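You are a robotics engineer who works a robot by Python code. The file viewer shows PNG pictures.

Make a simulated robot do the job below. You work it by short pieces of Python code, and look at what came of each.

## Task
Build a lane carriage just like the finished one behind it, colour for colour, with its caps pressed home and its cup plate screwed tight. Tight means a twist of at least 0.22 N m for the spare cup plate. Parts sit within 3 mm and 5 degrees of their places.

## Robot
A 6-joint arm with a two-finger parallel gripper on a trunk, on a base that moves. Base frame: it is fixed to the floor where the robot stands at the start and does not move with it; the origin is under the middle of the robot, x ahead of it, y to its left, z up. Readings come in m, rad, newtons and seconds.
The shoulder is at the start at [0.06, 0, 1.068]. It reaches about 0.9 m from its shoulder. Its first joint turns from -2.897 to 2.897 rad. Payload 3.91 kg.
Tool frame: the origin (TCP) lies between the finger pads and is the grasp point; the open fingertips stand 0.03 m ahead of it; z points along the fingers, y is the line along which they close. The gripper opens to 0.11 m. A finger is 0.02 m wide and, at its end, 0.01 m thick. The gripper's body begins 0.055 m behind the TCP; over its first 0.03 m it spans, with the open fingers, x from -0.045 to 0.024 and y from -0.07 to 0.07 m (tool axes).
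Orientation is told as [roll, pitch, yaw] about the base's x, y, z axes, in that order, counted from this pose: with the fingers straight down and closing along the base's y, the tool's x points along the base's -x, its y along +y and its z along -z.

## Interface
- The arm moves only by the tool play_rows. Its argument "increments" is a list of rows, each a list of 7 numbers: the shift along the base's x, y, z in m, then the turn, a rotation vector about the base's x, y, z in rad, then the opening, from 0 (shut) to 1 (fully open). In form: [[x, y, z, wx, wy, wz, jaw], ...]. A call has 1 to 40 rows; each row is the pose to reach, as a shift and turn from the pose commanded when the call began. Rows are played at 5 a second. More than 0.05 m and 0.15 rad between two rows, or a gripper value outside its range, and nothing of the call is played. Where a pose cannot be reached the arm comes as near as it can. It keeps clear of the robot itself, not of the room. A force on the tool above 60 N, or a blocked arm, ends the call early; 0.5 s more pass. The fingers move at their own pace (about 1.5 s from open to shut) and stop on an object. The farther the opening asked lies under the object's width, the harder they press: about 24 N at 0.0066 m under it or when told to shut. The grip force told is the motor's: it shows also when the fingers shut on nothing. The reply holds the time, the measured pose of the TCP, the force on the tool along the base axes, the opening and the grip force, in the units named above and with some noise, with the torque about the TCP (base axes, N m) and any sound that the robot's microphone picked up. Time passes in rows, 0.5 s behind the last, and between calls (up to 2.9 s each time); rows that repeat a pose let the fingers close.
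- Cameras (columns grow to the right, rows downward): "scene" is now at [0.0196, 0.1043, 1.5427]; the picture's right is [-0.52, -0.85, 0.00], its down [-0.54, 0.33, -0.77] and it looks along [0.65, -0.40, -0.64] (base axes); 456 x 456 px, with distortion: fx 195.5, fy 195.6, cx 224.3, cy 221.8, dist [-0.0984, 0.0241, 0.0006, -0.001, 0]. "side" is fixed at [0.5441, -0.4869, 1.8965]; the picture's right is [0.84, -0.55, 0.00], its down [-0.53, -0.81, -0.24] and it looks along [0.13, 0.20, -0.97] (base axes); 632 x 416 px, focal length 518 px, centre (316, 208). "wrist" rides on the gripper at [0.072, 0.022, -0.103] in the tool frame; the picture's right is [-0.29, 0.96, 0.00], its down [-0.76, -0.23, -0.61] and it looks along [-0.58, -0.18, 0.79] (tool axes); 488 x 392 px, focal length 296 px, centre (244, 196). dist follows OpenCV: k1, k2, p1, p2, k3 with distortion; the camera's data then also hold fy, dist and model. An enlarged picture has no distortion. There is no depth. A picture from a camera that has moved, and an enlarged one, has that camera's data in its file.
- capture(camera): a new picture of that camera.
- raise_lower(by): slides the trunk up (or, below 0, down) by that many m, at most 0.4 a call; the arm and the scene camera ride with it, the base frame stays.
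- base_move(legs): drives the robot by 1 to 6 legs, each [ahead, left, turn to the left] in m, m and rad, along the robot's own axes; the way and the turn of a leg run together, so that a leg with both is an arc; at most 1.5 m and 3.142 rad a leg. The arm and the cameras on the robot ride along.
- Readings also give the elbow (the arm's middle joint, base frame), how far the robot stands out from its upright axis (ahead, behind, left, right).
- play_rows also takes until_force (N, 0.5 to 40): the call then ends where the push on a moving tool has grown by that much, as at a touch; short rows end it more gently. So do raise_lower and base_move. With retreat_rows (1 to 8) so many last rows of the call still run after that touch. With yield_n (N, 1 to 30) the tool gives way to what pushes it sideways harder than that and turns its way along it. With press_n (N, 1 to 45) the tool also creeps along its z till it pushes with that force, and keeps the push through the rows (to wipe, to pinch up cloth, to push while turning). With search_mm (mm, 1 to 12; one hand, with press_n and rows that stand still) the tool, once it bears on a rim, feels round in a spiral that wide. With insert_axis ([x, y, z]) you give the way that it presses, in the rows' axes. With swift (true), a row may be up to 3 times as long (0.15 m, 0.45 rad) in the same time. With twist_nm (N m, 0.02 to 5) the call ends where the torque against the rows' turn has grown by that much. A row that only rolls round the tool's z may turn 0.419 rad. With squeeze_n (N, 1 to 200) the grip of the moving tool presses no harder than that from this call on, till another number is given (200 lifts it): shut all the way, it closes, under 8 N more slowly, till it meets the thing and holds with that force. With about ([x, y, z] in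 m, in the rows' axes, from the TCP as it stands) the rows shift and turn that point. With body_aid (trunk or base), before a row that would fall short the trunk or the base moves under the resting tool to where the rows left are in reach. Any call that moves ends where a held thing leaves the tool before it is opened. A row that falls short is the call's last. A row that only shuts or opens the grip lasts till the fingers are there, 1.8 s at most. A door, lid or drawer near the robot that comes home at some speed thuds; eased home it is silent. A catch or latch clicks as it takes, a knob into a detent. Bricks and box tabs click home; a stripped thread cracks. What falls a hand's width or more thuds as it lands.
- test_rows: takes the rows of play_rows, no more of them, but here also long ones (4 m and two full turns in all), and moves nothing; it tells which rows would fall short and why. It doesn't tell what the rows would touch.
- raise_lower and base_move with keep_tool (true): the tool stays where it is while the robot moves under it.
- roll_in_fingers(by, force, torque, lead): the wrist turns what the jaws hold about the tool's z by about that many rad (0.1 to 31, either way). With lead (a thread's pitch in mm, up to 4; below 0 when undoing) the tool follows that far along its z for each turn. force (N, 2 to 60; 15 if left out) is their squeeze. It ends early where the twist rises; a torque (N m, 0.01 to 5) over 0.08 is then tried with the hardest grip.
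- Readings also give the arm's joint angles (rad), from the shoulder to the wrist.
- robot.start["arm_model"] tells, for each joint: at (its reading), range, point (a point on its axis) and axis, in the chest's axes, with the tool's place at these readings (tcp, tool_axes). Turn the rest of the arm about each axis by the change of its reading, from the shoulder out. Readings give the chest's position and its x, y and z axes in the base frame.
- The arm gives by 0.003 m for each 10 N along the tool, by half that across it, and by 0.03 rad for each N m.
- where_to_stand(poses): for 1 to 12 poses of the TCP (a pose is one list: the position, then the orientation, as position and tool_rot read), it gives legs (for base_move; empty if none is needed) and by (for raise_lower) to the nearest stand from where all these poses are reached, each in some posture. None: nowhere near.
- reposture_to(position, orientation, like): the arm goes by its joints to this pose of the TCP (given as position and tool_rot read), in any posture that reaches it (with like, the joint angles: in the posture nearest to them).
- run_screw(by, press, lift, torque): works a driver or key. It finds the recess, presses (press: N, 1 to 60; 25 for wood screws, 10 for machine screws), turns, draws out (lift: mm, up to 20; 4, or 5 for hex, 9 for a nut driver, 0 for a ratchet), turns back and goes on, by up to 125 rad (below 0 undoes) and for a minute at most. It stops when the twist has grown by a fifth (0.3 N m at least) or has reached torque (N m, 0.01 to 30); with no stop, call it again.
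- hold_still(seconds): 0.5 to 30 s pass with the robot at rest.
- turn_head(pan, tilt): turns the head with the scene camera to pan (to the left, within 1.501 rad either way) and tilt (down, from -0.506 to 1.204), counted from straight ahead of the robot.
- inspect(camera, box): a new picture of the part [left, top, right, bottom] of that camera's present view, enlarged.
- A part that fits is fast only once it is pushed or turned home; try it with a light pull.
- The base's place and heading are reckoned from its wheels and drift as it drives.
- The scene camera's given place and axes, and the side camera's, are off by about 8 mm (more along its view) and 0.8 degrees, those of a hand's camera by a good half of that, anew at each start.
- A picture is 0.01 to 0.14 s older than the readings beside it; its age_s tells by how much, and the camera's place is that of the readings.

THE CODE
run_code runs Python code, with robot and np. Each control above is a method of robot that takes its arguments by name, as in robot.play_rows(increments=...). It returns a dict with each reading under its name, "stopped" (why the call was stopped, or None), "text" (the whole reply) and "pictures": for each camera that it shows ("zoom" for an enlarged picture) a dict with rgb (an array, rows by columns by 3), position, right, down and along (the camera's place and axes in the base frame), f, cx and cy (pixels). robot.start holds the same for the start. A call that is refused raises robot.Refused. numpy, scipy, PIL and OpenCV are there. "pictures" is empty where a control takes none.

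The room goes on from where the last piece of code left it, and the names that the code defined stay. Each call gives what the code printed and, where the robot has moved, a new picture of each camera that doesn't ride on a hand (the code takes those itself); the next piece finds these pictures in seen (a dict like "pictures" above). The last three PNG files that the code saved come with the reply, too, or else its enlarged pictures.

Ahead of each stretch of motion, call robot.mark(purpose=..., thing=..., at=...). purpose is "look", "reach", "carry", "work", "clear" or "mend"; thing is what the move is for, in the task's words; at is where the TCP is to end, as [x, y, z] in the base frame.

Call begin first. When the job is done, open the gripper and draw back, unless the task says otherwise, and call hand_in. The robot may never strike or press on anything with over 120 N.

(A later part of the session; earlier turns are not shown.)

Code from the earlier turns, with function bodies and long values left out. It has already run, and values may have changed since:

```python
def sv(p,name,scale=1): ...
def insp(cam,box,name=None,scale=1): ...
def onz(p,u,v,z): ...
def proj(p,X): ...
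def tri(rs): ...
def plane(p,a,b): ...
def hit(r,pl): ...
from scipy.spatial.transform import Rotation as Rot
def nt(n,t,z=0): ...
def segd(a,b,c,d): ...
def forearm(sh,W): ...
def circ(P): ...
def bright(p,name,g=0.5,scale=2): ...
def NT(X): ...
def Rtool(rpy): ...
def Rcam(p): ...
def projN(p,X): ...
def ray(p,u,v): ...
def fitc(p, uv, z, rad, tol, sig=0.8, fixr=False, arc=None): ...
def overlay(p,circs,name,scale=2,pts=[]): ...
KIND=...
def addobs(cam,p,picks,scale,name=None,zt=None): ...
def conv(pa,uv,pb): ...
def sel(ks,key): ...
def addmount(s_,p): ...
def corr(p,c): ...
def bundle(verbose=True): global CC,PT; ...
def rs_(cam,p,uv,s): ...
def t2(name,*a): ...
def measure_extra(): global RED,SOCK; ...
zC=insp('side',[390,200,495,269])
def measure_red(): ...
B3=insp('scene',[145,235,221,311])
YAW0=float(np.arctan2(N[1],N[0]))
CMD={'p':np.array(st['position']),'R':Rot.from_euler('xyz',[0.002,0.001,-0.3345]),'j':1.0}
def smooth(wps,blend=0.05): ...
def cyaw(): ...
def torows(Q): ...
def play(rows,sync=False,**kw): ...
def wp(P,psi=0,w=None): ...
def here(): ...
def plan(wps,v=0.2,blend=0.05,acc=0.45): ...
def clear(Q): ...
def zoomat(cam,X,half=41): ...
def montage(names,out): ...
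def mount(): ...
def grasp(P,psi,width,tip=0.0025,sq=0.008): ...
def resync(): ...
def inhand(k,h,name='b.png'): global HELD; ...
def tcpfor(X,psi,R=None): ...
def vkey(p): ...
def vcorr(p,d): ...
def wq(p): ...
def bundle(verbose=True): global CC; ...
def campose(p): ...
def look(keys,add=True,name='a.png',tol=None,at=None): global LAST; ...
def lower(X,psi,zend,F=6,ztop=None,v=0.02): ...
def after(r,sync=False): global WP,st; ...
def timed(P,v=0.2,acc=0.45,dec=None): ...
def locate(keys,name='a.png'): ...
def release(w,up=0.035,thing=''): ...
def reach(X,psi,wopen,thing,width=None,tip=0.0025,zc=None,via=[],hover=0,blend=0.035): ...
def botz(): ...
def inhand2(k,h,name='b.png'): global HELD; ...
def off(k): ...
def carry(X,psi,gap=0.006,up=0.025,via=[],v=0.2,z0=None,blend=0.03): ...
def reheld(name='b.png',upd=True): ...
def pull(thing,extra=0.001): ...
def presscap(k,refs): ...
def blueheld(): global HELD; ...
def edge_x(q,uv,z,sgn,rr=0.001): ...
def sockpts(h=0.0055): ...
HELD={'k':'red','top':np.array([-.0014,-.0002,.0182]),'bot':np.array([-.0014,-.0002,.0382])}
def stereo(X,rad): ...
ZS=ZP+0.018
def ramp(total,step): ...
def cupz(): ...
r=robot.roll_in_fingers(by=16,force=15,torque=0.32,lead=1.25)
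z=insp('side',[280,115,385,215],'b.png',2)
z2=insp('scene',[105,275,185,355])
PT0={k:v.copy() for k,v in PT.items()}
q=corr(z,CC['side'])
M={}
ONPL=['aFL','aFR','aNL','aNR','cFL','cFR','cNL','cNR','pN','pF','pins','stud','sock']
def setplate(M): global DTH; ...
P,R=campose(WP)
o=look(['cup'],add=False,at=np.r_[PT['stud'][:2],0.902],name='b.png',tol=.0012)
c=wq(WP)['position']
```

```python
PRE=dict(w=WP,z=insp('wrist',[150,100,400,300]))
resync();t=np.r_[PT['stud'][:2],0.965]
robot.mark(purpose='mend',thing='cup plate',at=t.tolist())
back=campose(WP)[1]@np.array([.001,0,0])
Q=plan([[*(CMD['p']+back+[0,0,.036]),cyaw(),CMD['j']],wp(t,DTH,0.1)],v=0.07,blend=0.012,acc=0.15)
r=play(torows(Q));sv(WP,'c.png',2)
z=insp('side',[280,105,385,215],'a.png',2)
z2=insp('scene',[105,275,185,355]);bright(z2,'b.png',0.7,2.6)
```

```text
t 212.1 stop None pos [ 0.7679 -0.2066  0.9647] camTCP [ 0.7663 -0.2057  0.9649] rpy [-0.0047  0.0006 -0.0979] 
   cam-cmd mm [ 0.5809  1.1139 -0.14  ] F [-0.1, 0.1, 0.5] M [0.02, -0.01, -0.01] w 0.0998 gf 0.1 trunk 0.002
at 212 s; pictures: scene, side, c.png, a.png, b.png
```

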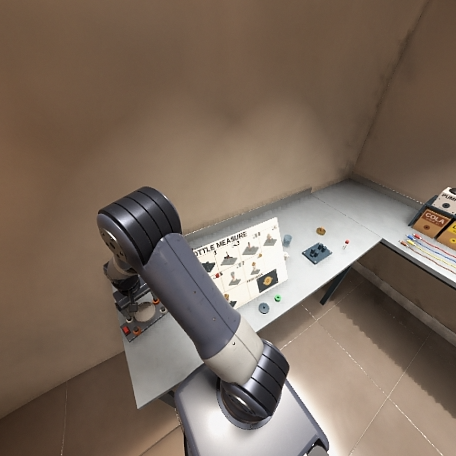

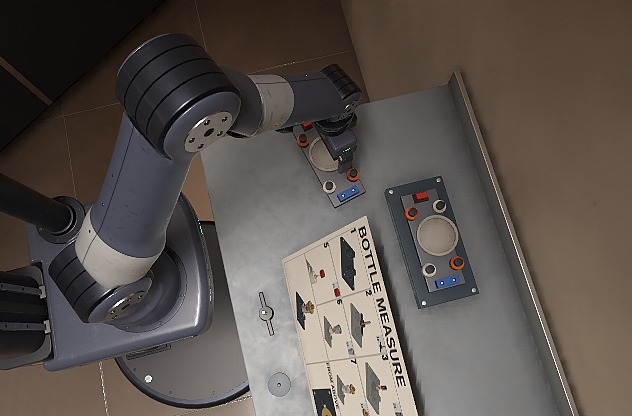

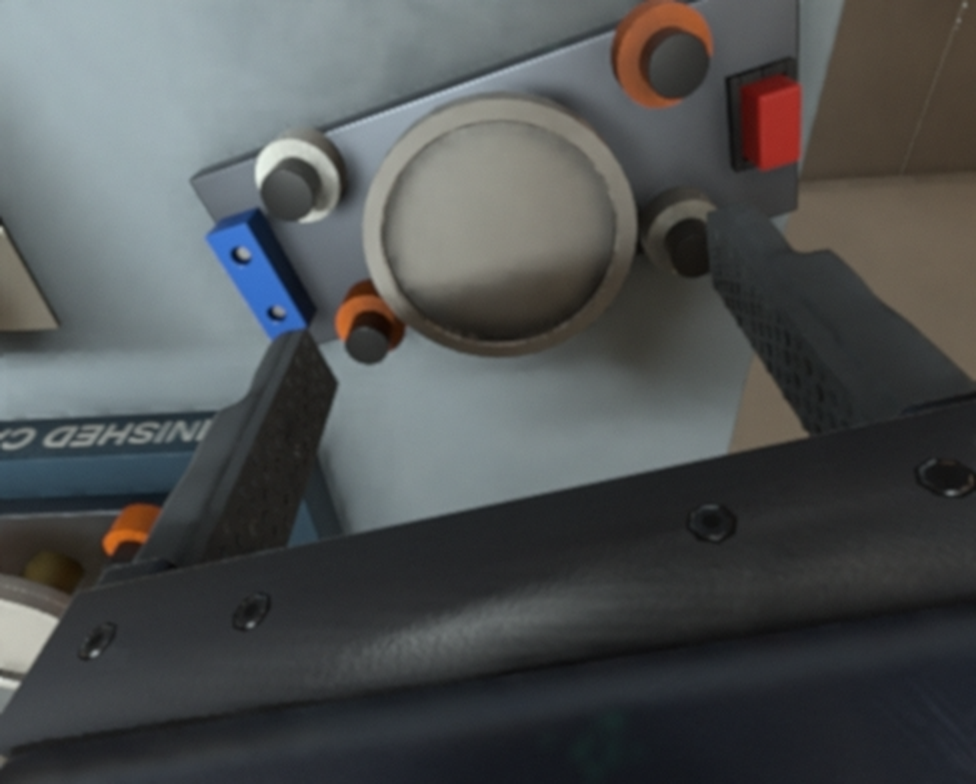

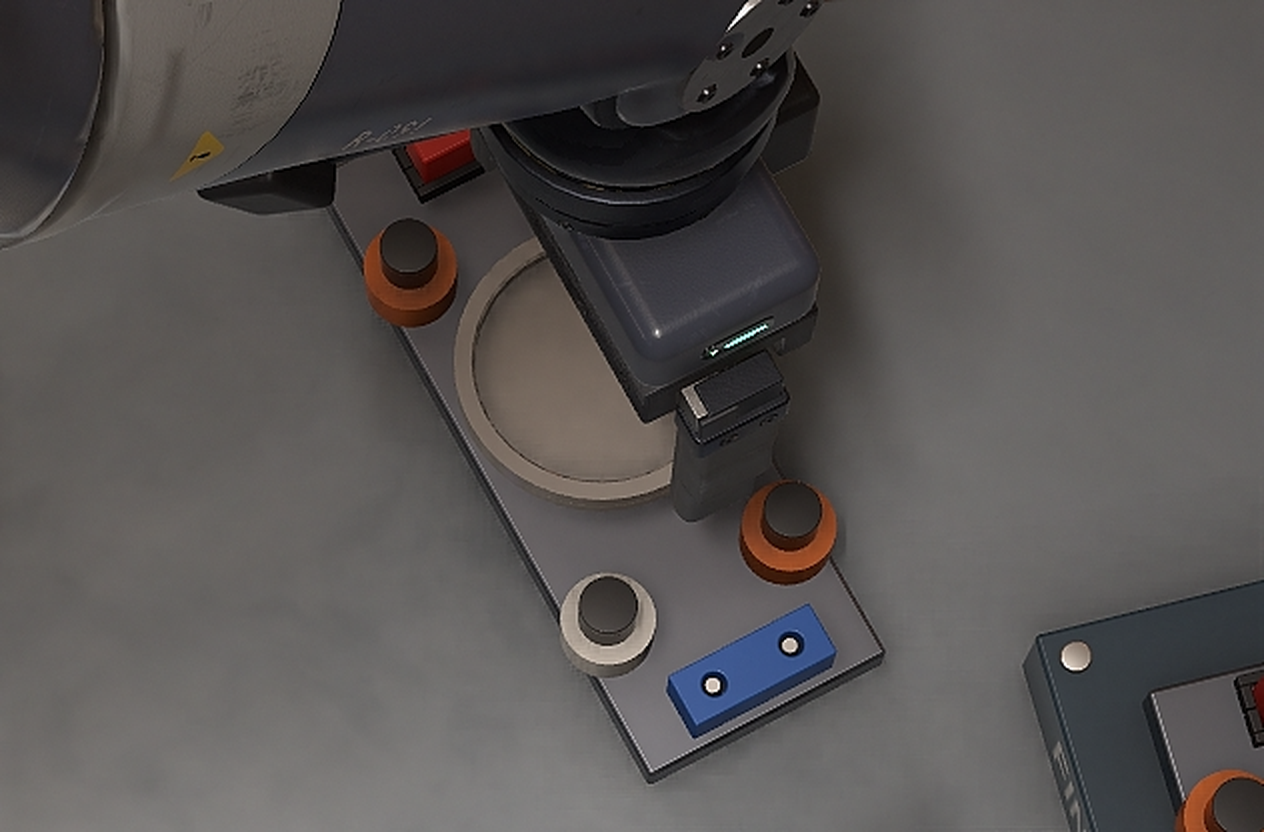

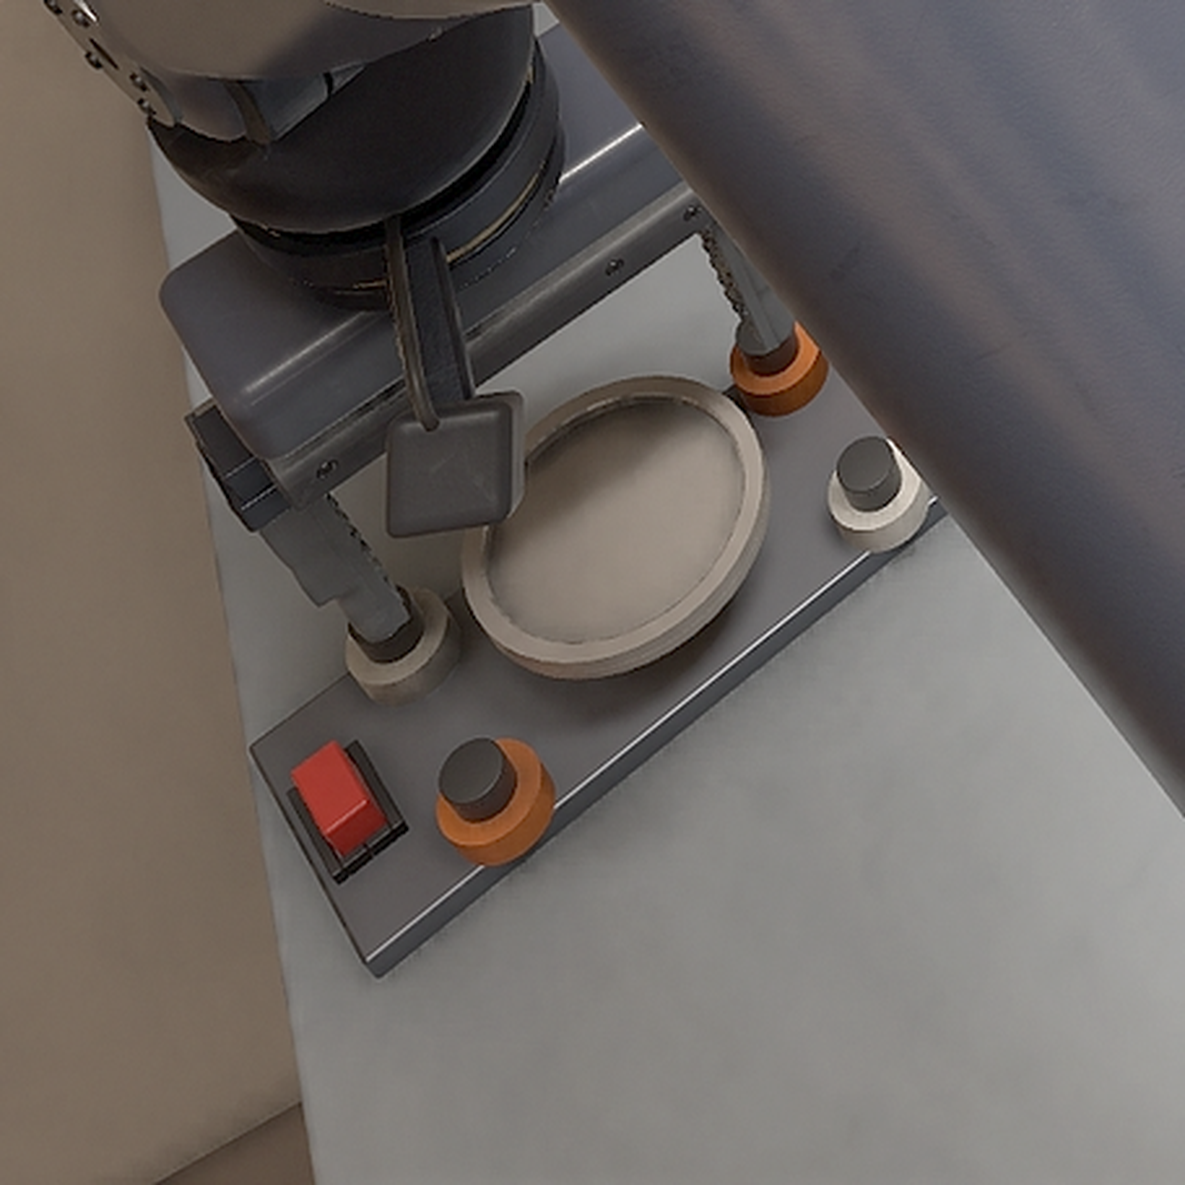

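```python
def sideplate(keys=('pN','pF','cNR','cFR','cNL')):
    M={}
    for k in keys:
        q=corr(zoomat('side',PT[k],52),CC['side']);u,r_,e,C=fitc(q,projN(q,PT[k]),PT0[k][2],KIND[k][1],min(.0012,KIND[k][1]*.35));M[k]=C
    setplate(M)
sideplate()
locate(['pN','pF','cNR','cFR','cNL','cFL'])
def multi(X,rad,cams=('side','sc1','w'),tol=None,arc={}):
    rs=[]
    for cam in cams:
        p=zoomat(cam,X,{'side':52,'sc1':38,'w':max(41,int(rad/np.linalg.norm(X-WP['position'])*296*1.6))}[cam]);p=wq(p) if cam=='w' else corr(p,CC[cam])
        u,r_,e,C=fitc(p,projN(p,X),X[2],rad,tol or min(.0012,rad*.35),arc=arc.get(cam));rs.append(ray(p,*u));print('  ',cam,np.round(NT(C-X)[:2]*1e3,2),'r %.2f e %.3f'%(r_*1e3,e*1e3))
        if rad>.03 and cam=='w': overlay(p,[(C,r_)],'c.png',2.2)
    Y,e=tri(rs);print('  ->',NT(Y-X)*1e3,Y[2],np.round(np.array(e)*1e3,2));return Y
for k,cams in [('cNL',('side','sc1','w')),('cNR',('side','sc1','w')),('cFR',('side','w'))]:
    print(k);multi(PT[k],.00785,cams)
print('cup');multi(np.r_[PT['stud'][:2],0.9025],.0394,arc={'side':(2.0,4.8)})
```

```text
turn 13.538826563317873 shift [ 21.9521 -13.1663   0.    ] res [array([0.01, 0.21]), array([0.02, 0.08]), array([0.04, 0.2 ]), array([-0.04, -0.09]), array([-0.03, -0.41])]
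pN dev mm nt [-0.23  0.25] r 2.02 e 0.026
pF dev mm nt [-0.16  0.13] r 2.03 e 0.023
cNR dev mm nt [-0.39  0.3 ] r 7.89 e 0.037
cFR dev mm nt [-0.15 -0.06] r 7.91 e 0.013
cNL dev mm nt [-0.43 -0.88] r 7.95 e 0.037
cFL dev mm nt [-0.6  -0.47] r 7.87 e 0.037
view [ 0.1083 -0.7865 -1.2005  1.2016 -2.9422 -0.1193] res [-0.3 -0.6 -0.6 -0.2  1.9 -0.  -0.   0.3 -2.4 -1.7  1.4  2.1] TCP [ 0.7667 -0.2064  0.9638]
cNL
   side [-0.09 -0.39] r 7.86 e 0.047
   sc1 [ 0.59 -0.03] r 7.97 e 0.058
   w [ 0.17 -0.26] r 7.91 e 0.029
  -> [-0.1665  0.1742  1.4543] 0.8883757986579669 [0.03 0.05 0.07]
cNR
   side [0.01 0.21] r 7.87 e 0.074
   sc1 [0.12 0.31] r 7.93 e 0.074
   w [-0.01  0.19] r 7.83 e 0.024
  -> [0.0217 0.2381 0.0443] 0.886965834663441 [0.02 0.1  0.08]
cFR
   side [ 0.01 -0.1 ] r 7.89 e 0.076
   w [-0.03 -0.02] r 7.85 e 0.023
  -> [-0.0235 -0.0573  0.0445] 0.8869660157633211 [0.04 0.04]
cup
   side [-0.45  0.68] r 39.34 e 0.046
   sc1 [-1.05  0.41] r 39.38 e 0.049
   w [-0.83  0.16] r 39.09 e 0.050
  -> [-0.2667  0.2288 -1.2969] 0.901203129181928 [0.03 0.04 0.06]
at 212 s; pictures: a.png, c.png
```

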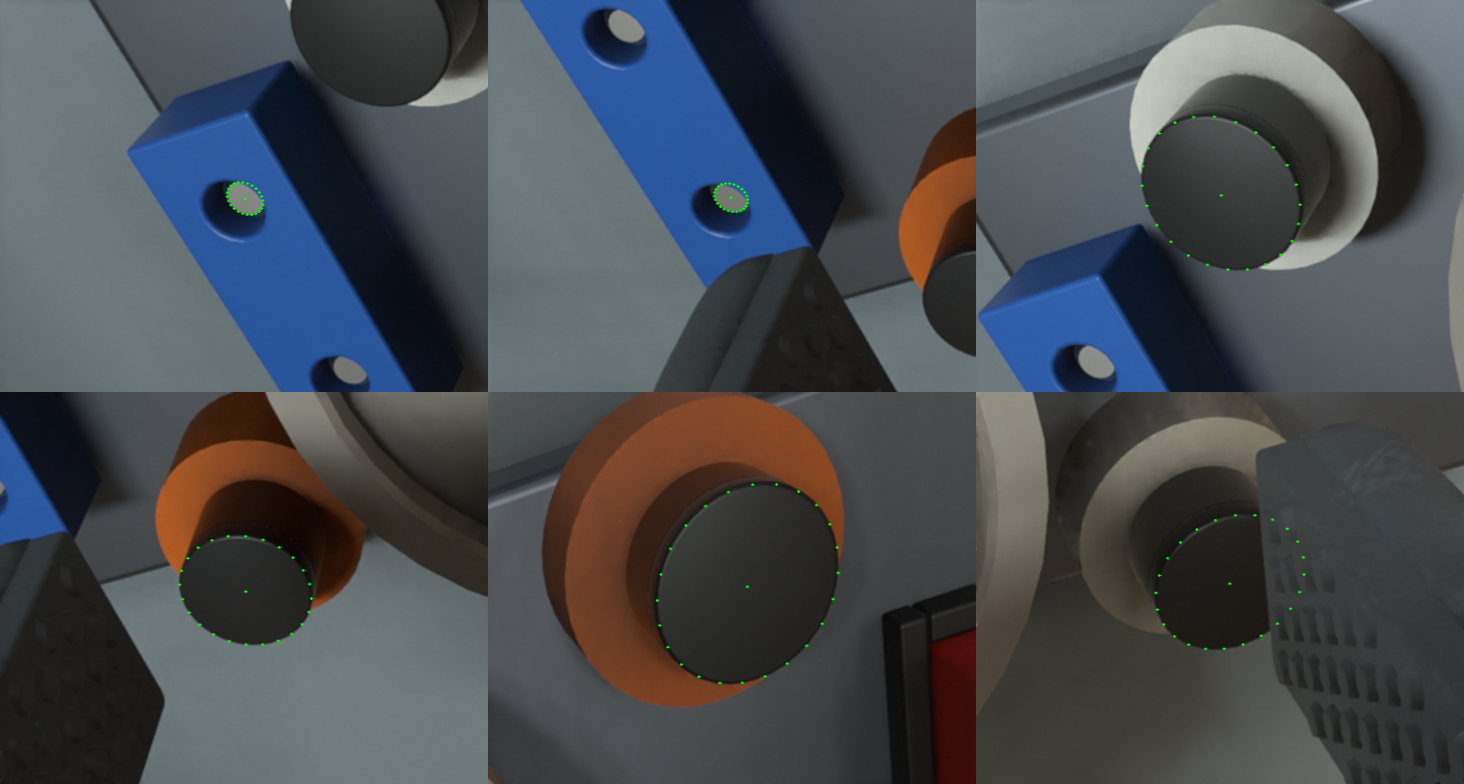

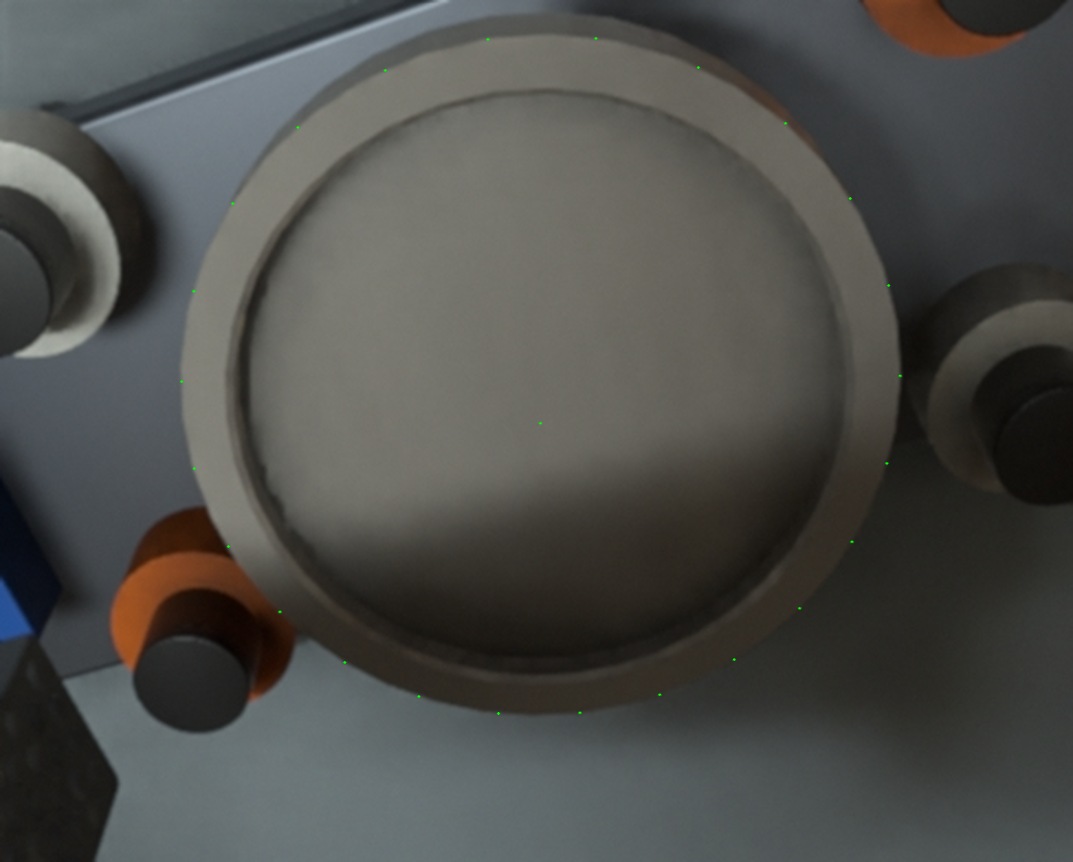

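```python
sideplate(('pN','pF','cNR','cFR'))
def st2(X,rad,ps,arcs=(None,None)):
    rs=[]
    for (cam,p),arc in zip(ps,arcs):
        q=corr(p,CC[cam]);u,r_,e,C=fitc(q,projN(q,X),X[2],rad,min(.0015,rad*.35),arc=arc);rs.append(ray(q,*u))
    return tri(rs)
ps=[('side',zC),('sc1',B3)]
print('fin cup',st2(nt(0.947,0.1708,0.931),.0394,ps,(None,(-0.6,2.6))))
print('fin caps',st2(nt(0.9189,0.1126,0.9171),.0079,ps),st2(nt(0.9756,0.1131,0.9176),.0079,ps))
print('cFL');multi(PT['cFL'],.00785,('w','w')) if False else look(['cFL'],add=False)
```

```text
turn 13.744190878917905 shift [ 21.7231 -13.0083   0.    ] res [array([0.05, 0.06]), array([0.07, 0.02]), array([-0.02,  0.  ]), array([-0.1 , -0.09])]
fin cup (array([ 0.8405, -0.4683,  0.9309]), [np.float64(7.05230566879447e-05), np.float64(7.052305668791832e-05)])
fin caps (array([ 0.8329, -0.4043,  0.9169]), [np.float64(2.951854062128625e-06), np.float64(2.9518540622350144e-06)]) (array([ 0.8865, -0.4232,  0.9171]), [np.float64(0.0001320449061669704), np.float64(0.00013204490616710682)])
cFL
cFL dev mm nt [0.2  0.01] r 7.86 e 0.040
at 212 s; pictures: a.png
```

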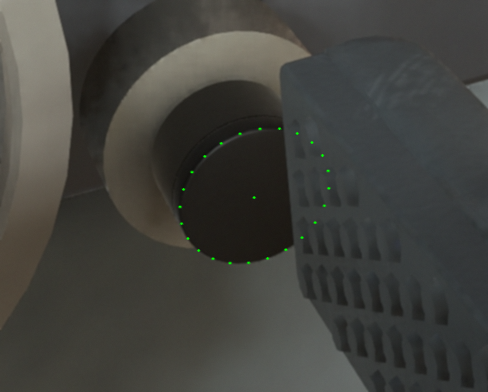

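```python
locate(['pN','pF','cNR','cFR','cFL'])
ZC=0.9012;PT['cup']=np.r_[PT['stud'][:2],ZC];ECC=np.array([-.0011,-.0002,.021])
psi=DTH+1.5;t=PT['cup']-Rtool([0,0,YAW0+psi])@ECC
resync();R0=campose(WP)[1]
tc=PT['cup']-R0@np.r_[ECC[:2],0]+[0,0,.021]   # the true axis goes to the cup's centre
robot.mark(purpose='mend',thing='cup plate',at=t.tolist())
Q=plan([wp(tc+[0,0,.016],psi,0.092),wp(tc,psi,0.092)],v=0.08,blend=0.004,acc=0.15);clear(Q)
r=play(torows(Q));sv(WP,'c.png',1.5)
locate(['cNR','cFR'])
P,R=campose(WP);print('cup in tool',R.T@(PT['cup']-P)*1e3);inhand2('cup',0.024)
```

```text
pN dev mm nt [-0.02 -0.14] r 2.01 e 0.026
pF dev mm nt [-0.05 -0.1 ] r 2.02 e 0.025
cNR dev mm nt [-0.01 -0.02] r 7.83 e 0.035
cFR dev mm nt [ 0.01 -0.03] r 7.87 e 0.035
cFL dev mm nt [0.21 0.03] r 7.86 e 0.041
view [ 0.4837 -0.3999 -0.9573 -0.5985 -0.2406  0.2255] res [ 0.   0.  -0.   0.2  0.5  0.  -0.5 -0.   0.  -0.2] TCP [ 0.7668 -0.2062  0.9639]
rows 15 max reach 0.437 forearm axis 0.184 hand axis 0.187 body 0.096
t 215.6 stop None pos [ 0.7657 -0.2067  0.9233] camTCP [ 0.7651 -0.2057  0.9229] rpy [ 0.0013 -0.0015  1.4073] 
   cam-cmd mm [0.5319 0.8544 0.6788] F [-0.7, 0.3, 0.3] M [0.0, -0.02, 0.0] w 0.0935 gf 0.0 trunk 0.002
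cNR dev mm nt [-0.87 -1.22] r 7.84 e 0.076
cFR dev mm nt [-0.41 -1.32] r 7.88 e 0.038
view [ 0.3821 -1.2962 -1.0687 -0.1882 -0.0109  0.0538] res [-0.1 -0.   0.1 -0. ] TCP [ 0.7655 -0.207   0.9218]
cup in tool [-0.1508 -0.1635 20.597 ]
cup dev mm nt [0.08 0.33] r 39.30 e 0.076
depth corr mm [ 0.0735  0.1706 -0.3005]
in hand top [ 0.0001 -0.0002  0.0208] bot [ 0.0001 -0.0002  0.0448]
at 216 s; pictures: scene, side, c.png, a.png, b.png
```

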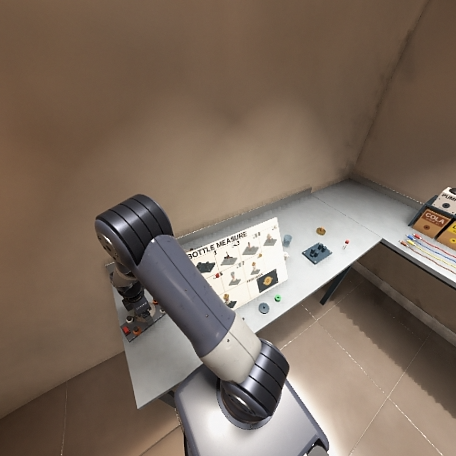

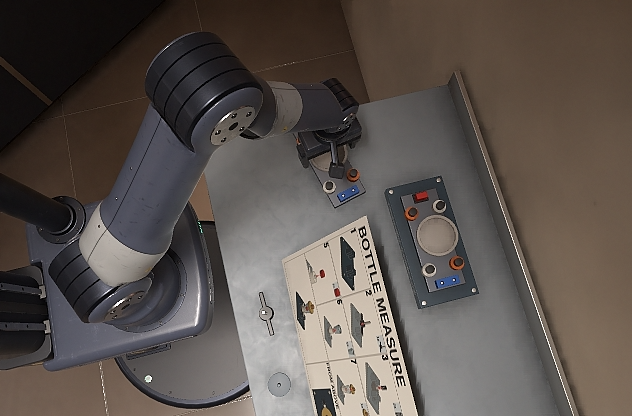

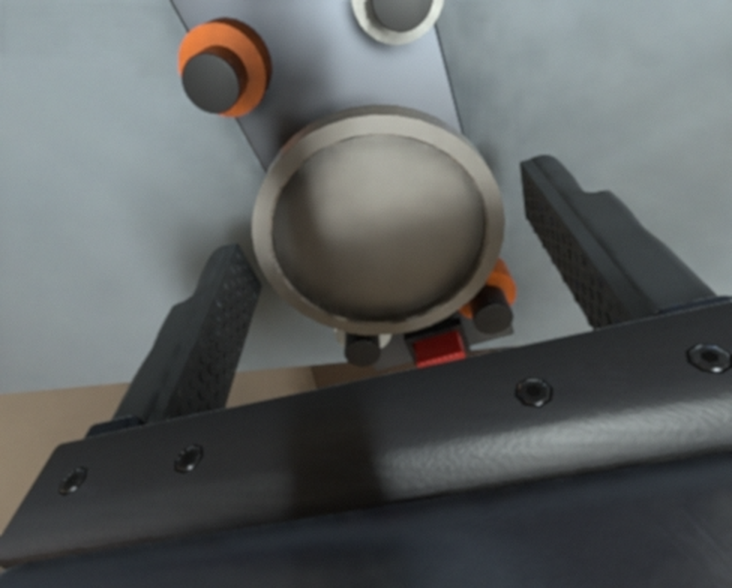

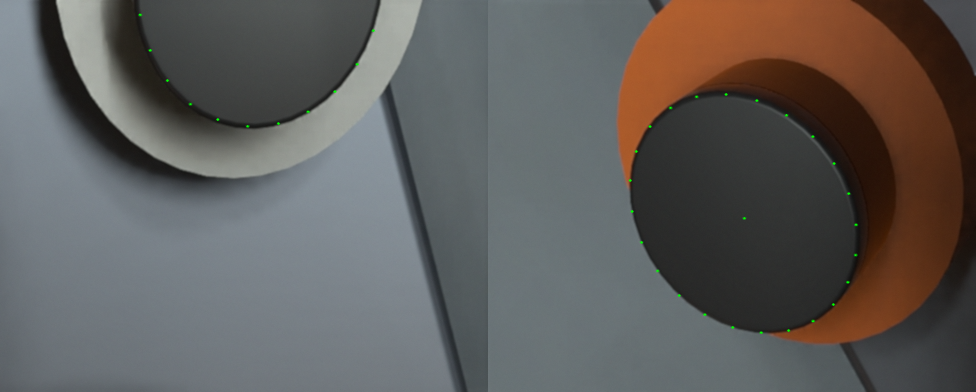

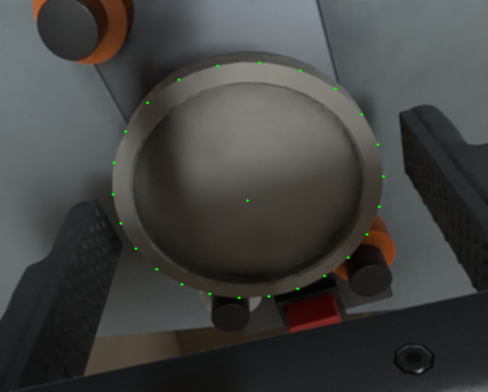

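```python
d=campose(WP)[1]@np.array([.0009,0,0])
robot.mark(purpose='work',thing='cup plate',at=campose(WP)[0].tolist())
r=play([[*map(float,d),0,0,0,0.08/0.11],[*map(float,d),0,0,0,0.0]])
assert 0.076<r['width']<0.08
y0=r['tool_rot'][2]
rows=[[0,0,0,0,0,0,0]]*4+[[0,0,0,0,0,float(-a),0] for a in ramp(2.0,0.06)]
print(len(rows))
r=play(rows,sync=True,press_n=12,twist_nm=0.3);print('turned',y0-r['tool_rot'][2]);sv(WP,'c.png',1.5)
```

```text
t 216.9 stop None pos [ 0.7656 -0.2076  0.9229] camTCP [ 0.764  -0.2068  0.9242] rpy [0.0039 0.0004 1.4094] 
   cam-cmd mm [-0.3559  0.6625  1.9863] F [-0.9, -0.4, 0.0] M [0.08, -0.01, 0.05] w 0.0781 gf 23.9 trunk 0.002
40
t 225.3 stop None pos [ 0.7647 -0.2074  0.9224] camTCP [ 0.7641 -0.2067  0.9239] rpy [ 0.0022 -0.0003 -0.5919] 
   cam-cmd mm [-0.2947  0.7653  1.6753] F [-3.7, 1.8, 11.1] M [-0.15, 0.02, -0.03] w 0.0781 gf 23.9 trunk 0.002
turned 2.002
at 225 s; pictures: scene, side, c.png
```

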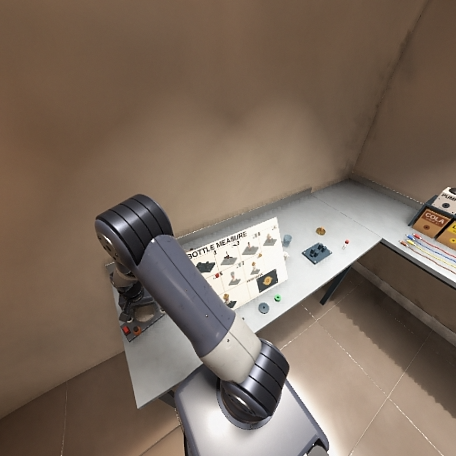

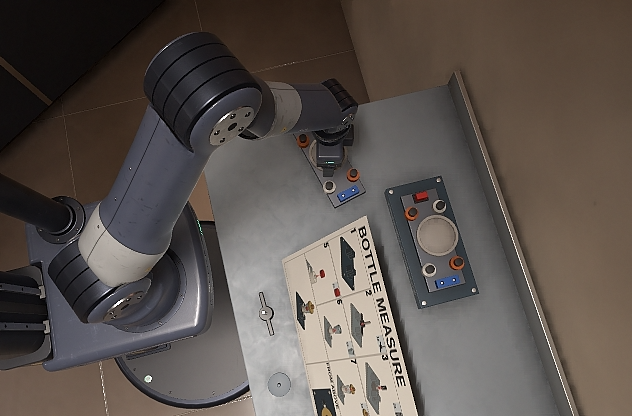

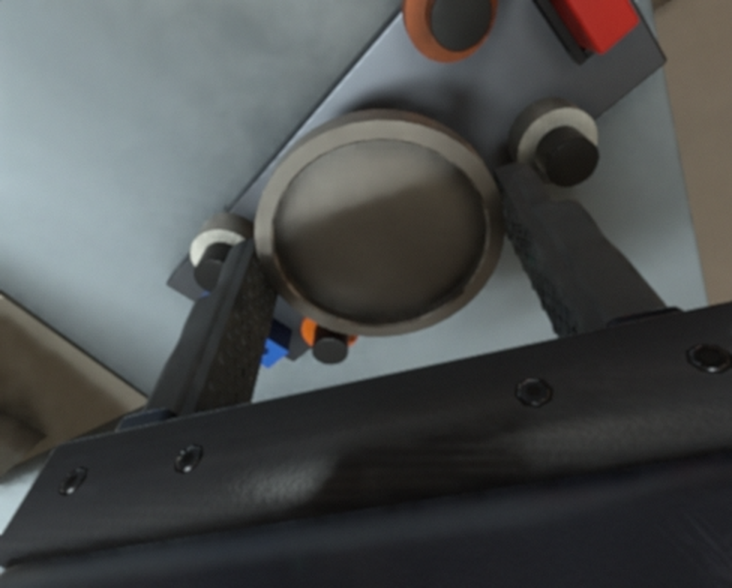

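```python
print([l for l in r['text'].split('\n') if 'allow' in l])
sideplate(('pN','pF','cNR','cFR'))
locate(['cFL','cFR','cNR']);reheld();P,R=campose(WP);print('top',P+R@HELD['top'],NT(P+R@HELD['top']-PT['stud'])*1e3)
multi(np.r_[PT['stud'][:2],0.901],.0394,arc={'side':(2.6,4.2),'sc1':(2.2,4.6)})
multi(PT['cNR'],.00785,('side','sc1'))
```

```text
["joints allow a turn about the tool's z of: [2.269, -3.665]"]
turn 13.89377925983436 shift [ 21.553  -12.9034   0.    ] res [array([ 0.02, -0.02]), array([0.08, 0.02]), array([0.08, 0.05]), array([-0.18, -0.05])]
cFL dev mm nt [1.3  0.47] r 7.94 e 0.036
cFR dev mm nt [1.33 1.67] r 7.96 e 0.008
cNR dev mm nt [0.6  1.84] r 7.88 e 0.051
view [-0.0061  0.8097 -1.5562 -0.7995  0.2565  1.5211] res [-0.  -0.6 -0.7  0.2  0.8  0.4] TCP [ 0.7642 -0.2059  0.9224]
cup dev mm nt [1.14 0.2 ] r 39.12 e 0.077
top by radius [-1.6177 -0.2459 21.6784] at old depth [-1.0886 -0.1159 20.8078] old [ 0.0618 -0.2169 20.807 ]
top [ 0.7654 -0.207   0.9007] [-0.0108  0.0647 12.9917]
   side [0.19 0.06] r 39.42 e 0.043
   sc1 [0.28 0.08] r 39.66 e 0.056
   w [-0.14 -0.06] r 39.29 e 0.053
  -> [ 0.1839  0.0326 -0.169 ] 0.9008309590425344 [0.04 0.18 0.2 ]
   side [-0.07  0.08] r 8.05 e 0.036
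   sc1 [-0.06 -0.48] r 7.56 e 0.183
  -> [ 0.0999 -0.2849 -0.5275] 0.8863939575874784 [0.24 0.24]
at 225 s; pictures: a.png, b.png, c.png
```

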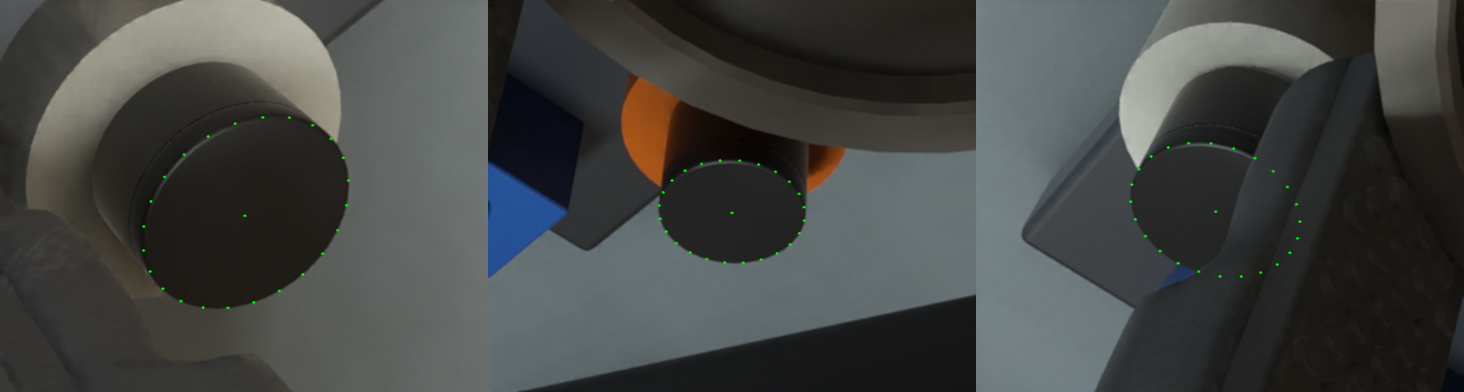

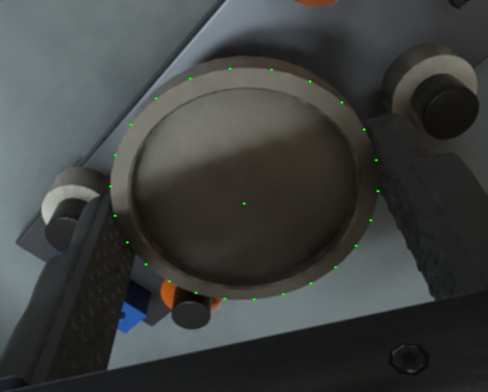

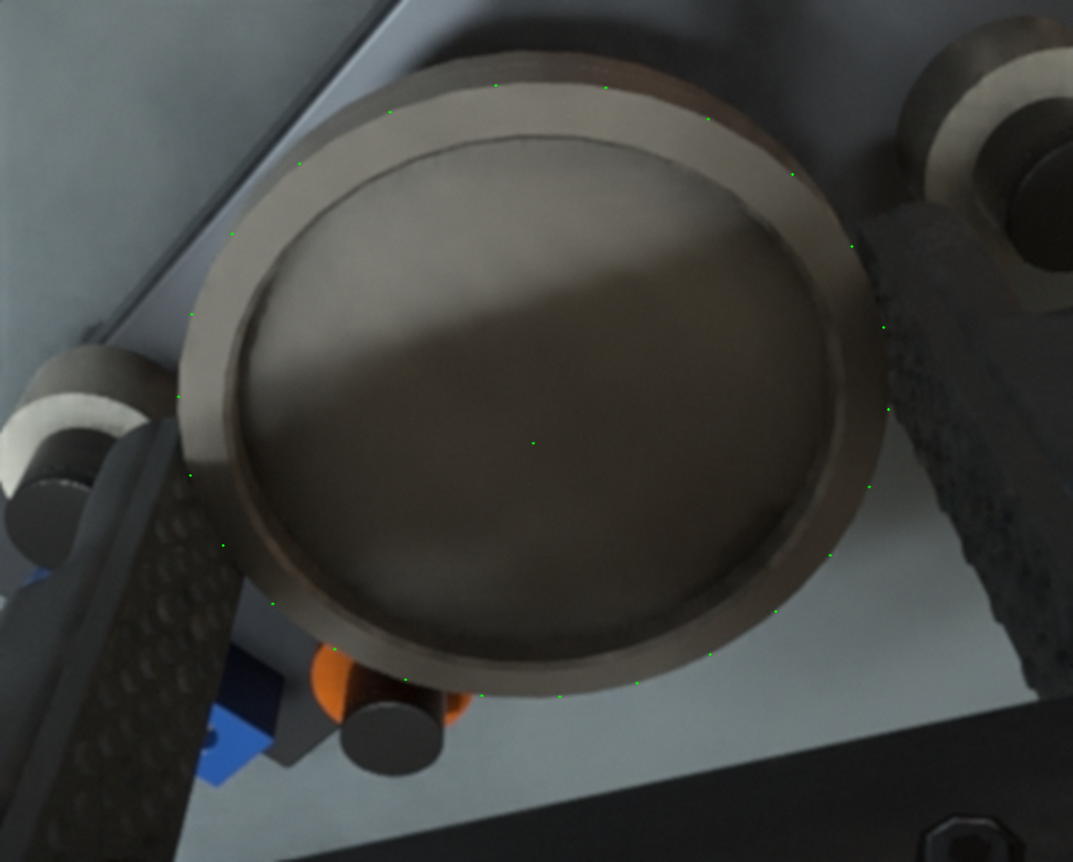

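```python
y0=r['joint angles'][6]
rows=[[0,0,0,0,0,float(-a),0] for a in ramp(2.2,0.06)];print(len(rows))
r=play(rows,sync=True,press_n=12,twist_nm=0.3);print('turned',r['joint angles'][6]-y0);sv(WP,'c.png',1.5)
print([l for l in r['text'].split('\n') if 'allow' in l])
```

```text
39
t 232.8 stop stopped in row 36: the torque grew by the amount asked; the commanded  pos [ 0.7663 -0.2077  0.921 ] camTCP [ 0.7642 -0.2068  0.9218] rpy [-0.0008  0.0005 -2.5391] 
   cam-cmd mm [ 0.1165 -0.1586 -2.092 ] F [-1.1, 1.2, 0.9] M [0.03, -0.05, -0.25] w 0.078 gf 23.7 trunk 0.002
    ['stopped in row 36: the torque grew by the amount asked; the commanded pose is now the measured one']
turned 1.948
["joints allow a turn about the tool's z of: [0.349, -5.585]"]
at 233 s; pictures: scene, side, c.png
```

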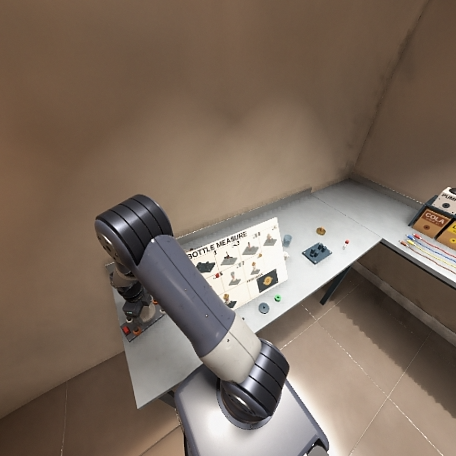

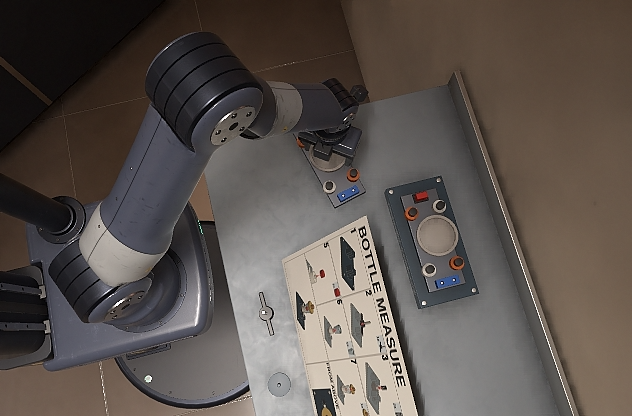

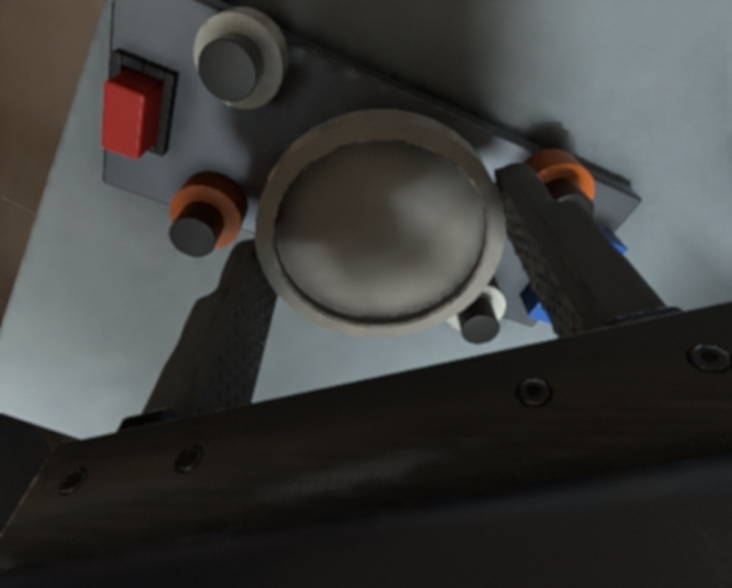

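```python
sideplate(('pN','pF','cNR','cFR'));y1=r['joint angles'][6]
r=play([[0,0,0,0,0,-a,0] for a in (0.005,0.012,0.02,0.025,0.025,0.025)],press_n=12);print('turned',r['joint angles'][6]-y1)
sideplate(('pN','pF','cNR','cFR'))
```

```text
turn 13.748176437114239 shift [ 21.8234 -12.9707   0.    ] res [array([0.03, 0.04]), array([0.06, 0.05]), array([ 0.01, -0.01]), array([-0.09, -0.09])]
t 234.1 stop None pos [ 0.7663 -0.2077  0.921 ] camTCP [ 0.7642 -0.2068  0.9218] rpy [-0.0009  0.0004 -2.5409] 
   cam-cmd mm [-0.0568  0.0362  0.0099] F [-2.1, 0.3, 12.6] M [0.04, 0.03, 0.21] w 0.078 gf 24.2 trunk 0.002
    ['mean force: [-1.47, 0.19, 12.49]']
turned 0.002000000000000224
turn 13.74829049816874 shift [ 21.8269 -12.9723   0.    ] res [array([0.03, 0.04]), array([0.05, 0.05]), array([ 0.01, -0.01]), array([-0.09, -0.08])]
at 234 s; pictures: scene, side, 524_zoom.png, 525_zoom.png, 526_zoom.png
```

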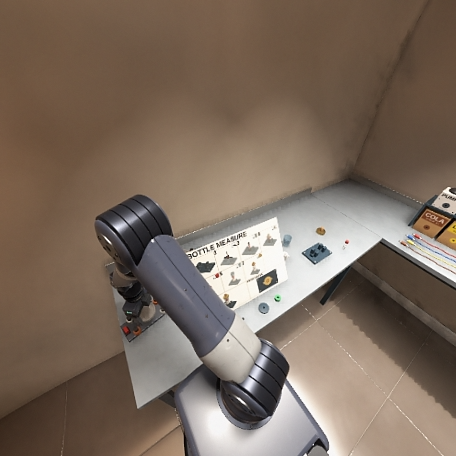

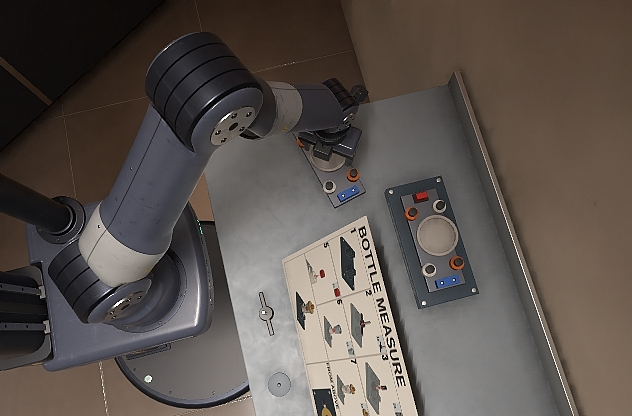

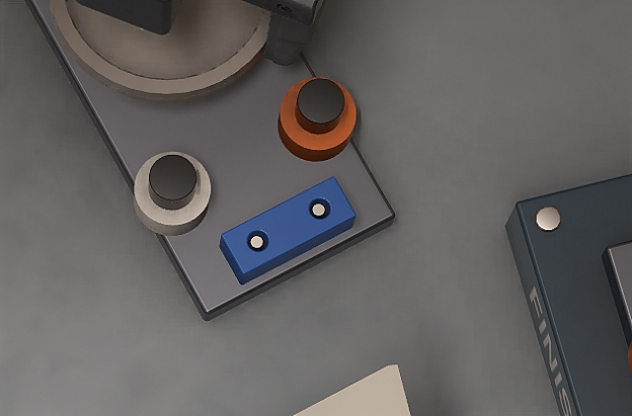

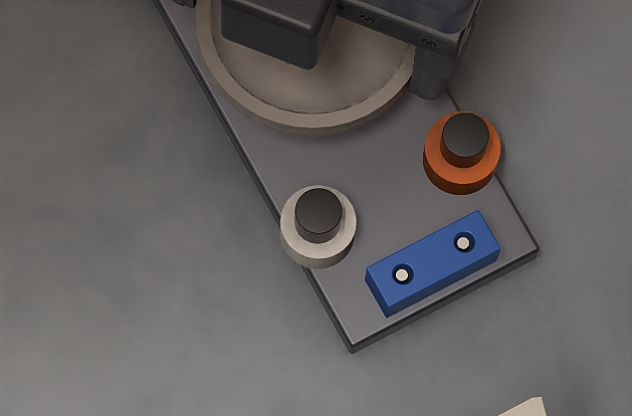

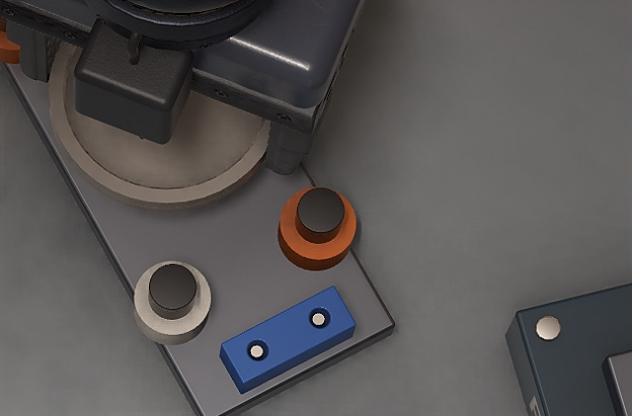

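```python
r=play([[0,0,0,0,0,-a,0] for a in (0.005,0.009,0.009,0.009)]);print('turned',r['joint angles'][6]-y1)
sideplate(('pN','pF','cNR','cFR'))
locate(['cFL','cNR']);reheld();P,R=campose(WP);print('top',P+R@HELD['top'])
bright(zoomat('w',PT['cNL']-[0,0,.008],45),'c.png',0.6,2)
```

```text
t 235.0 stop None pos [ 0.7663 -0.2077  0.921 ] camTCP [ 0.7651 -0.2071  0.9225] rpy [ 0.0004  0.0017 -2.5479] 
   cam-cmd mm [ 0.872  -0.2978  0.6882] F [-1.8, -0.2, 11.5] M [0.05, 0.06, 0.33] w 0.078 gf 23.6 trunk 0.002
    ['mean force: [-1.82, -0.06, 12.43]']
turned 0.007000000000000117
turn 13.74646922914468 shift [ 21.8289 -12.9733   0.    ] res [array([0.03, 0.04]), array([0.05, 0.05]), array([ 0.01, -0.01]), array([-0.09, -0.09])]
cFL dev mm nt [-1.9   1.36] r 7.86 e 0.042
cNR dev mm nt [-2.    2.05] r 7.88 e 0.034
view [ 1.9858  0.8033 -0.6944  0.0397 -0.2713 -0.3721] res [ 0.  -0.1 -0.   0. ] TCP [ 0.7671 -0.2063  0.9218]
cup dev mm nt [-0.14  0.15] r 39.51 e 0.080
top by radius [-1.6156 -0.2109 21.3357] at old depth [-1.8242 -0.2621 21.678 ] old [-1.6177 -0.2459 21.6784]
top [ 0.7657 -0.207   0.9004]
at 235 s; pictures: scene, side, a.png, b.png, c.png
```

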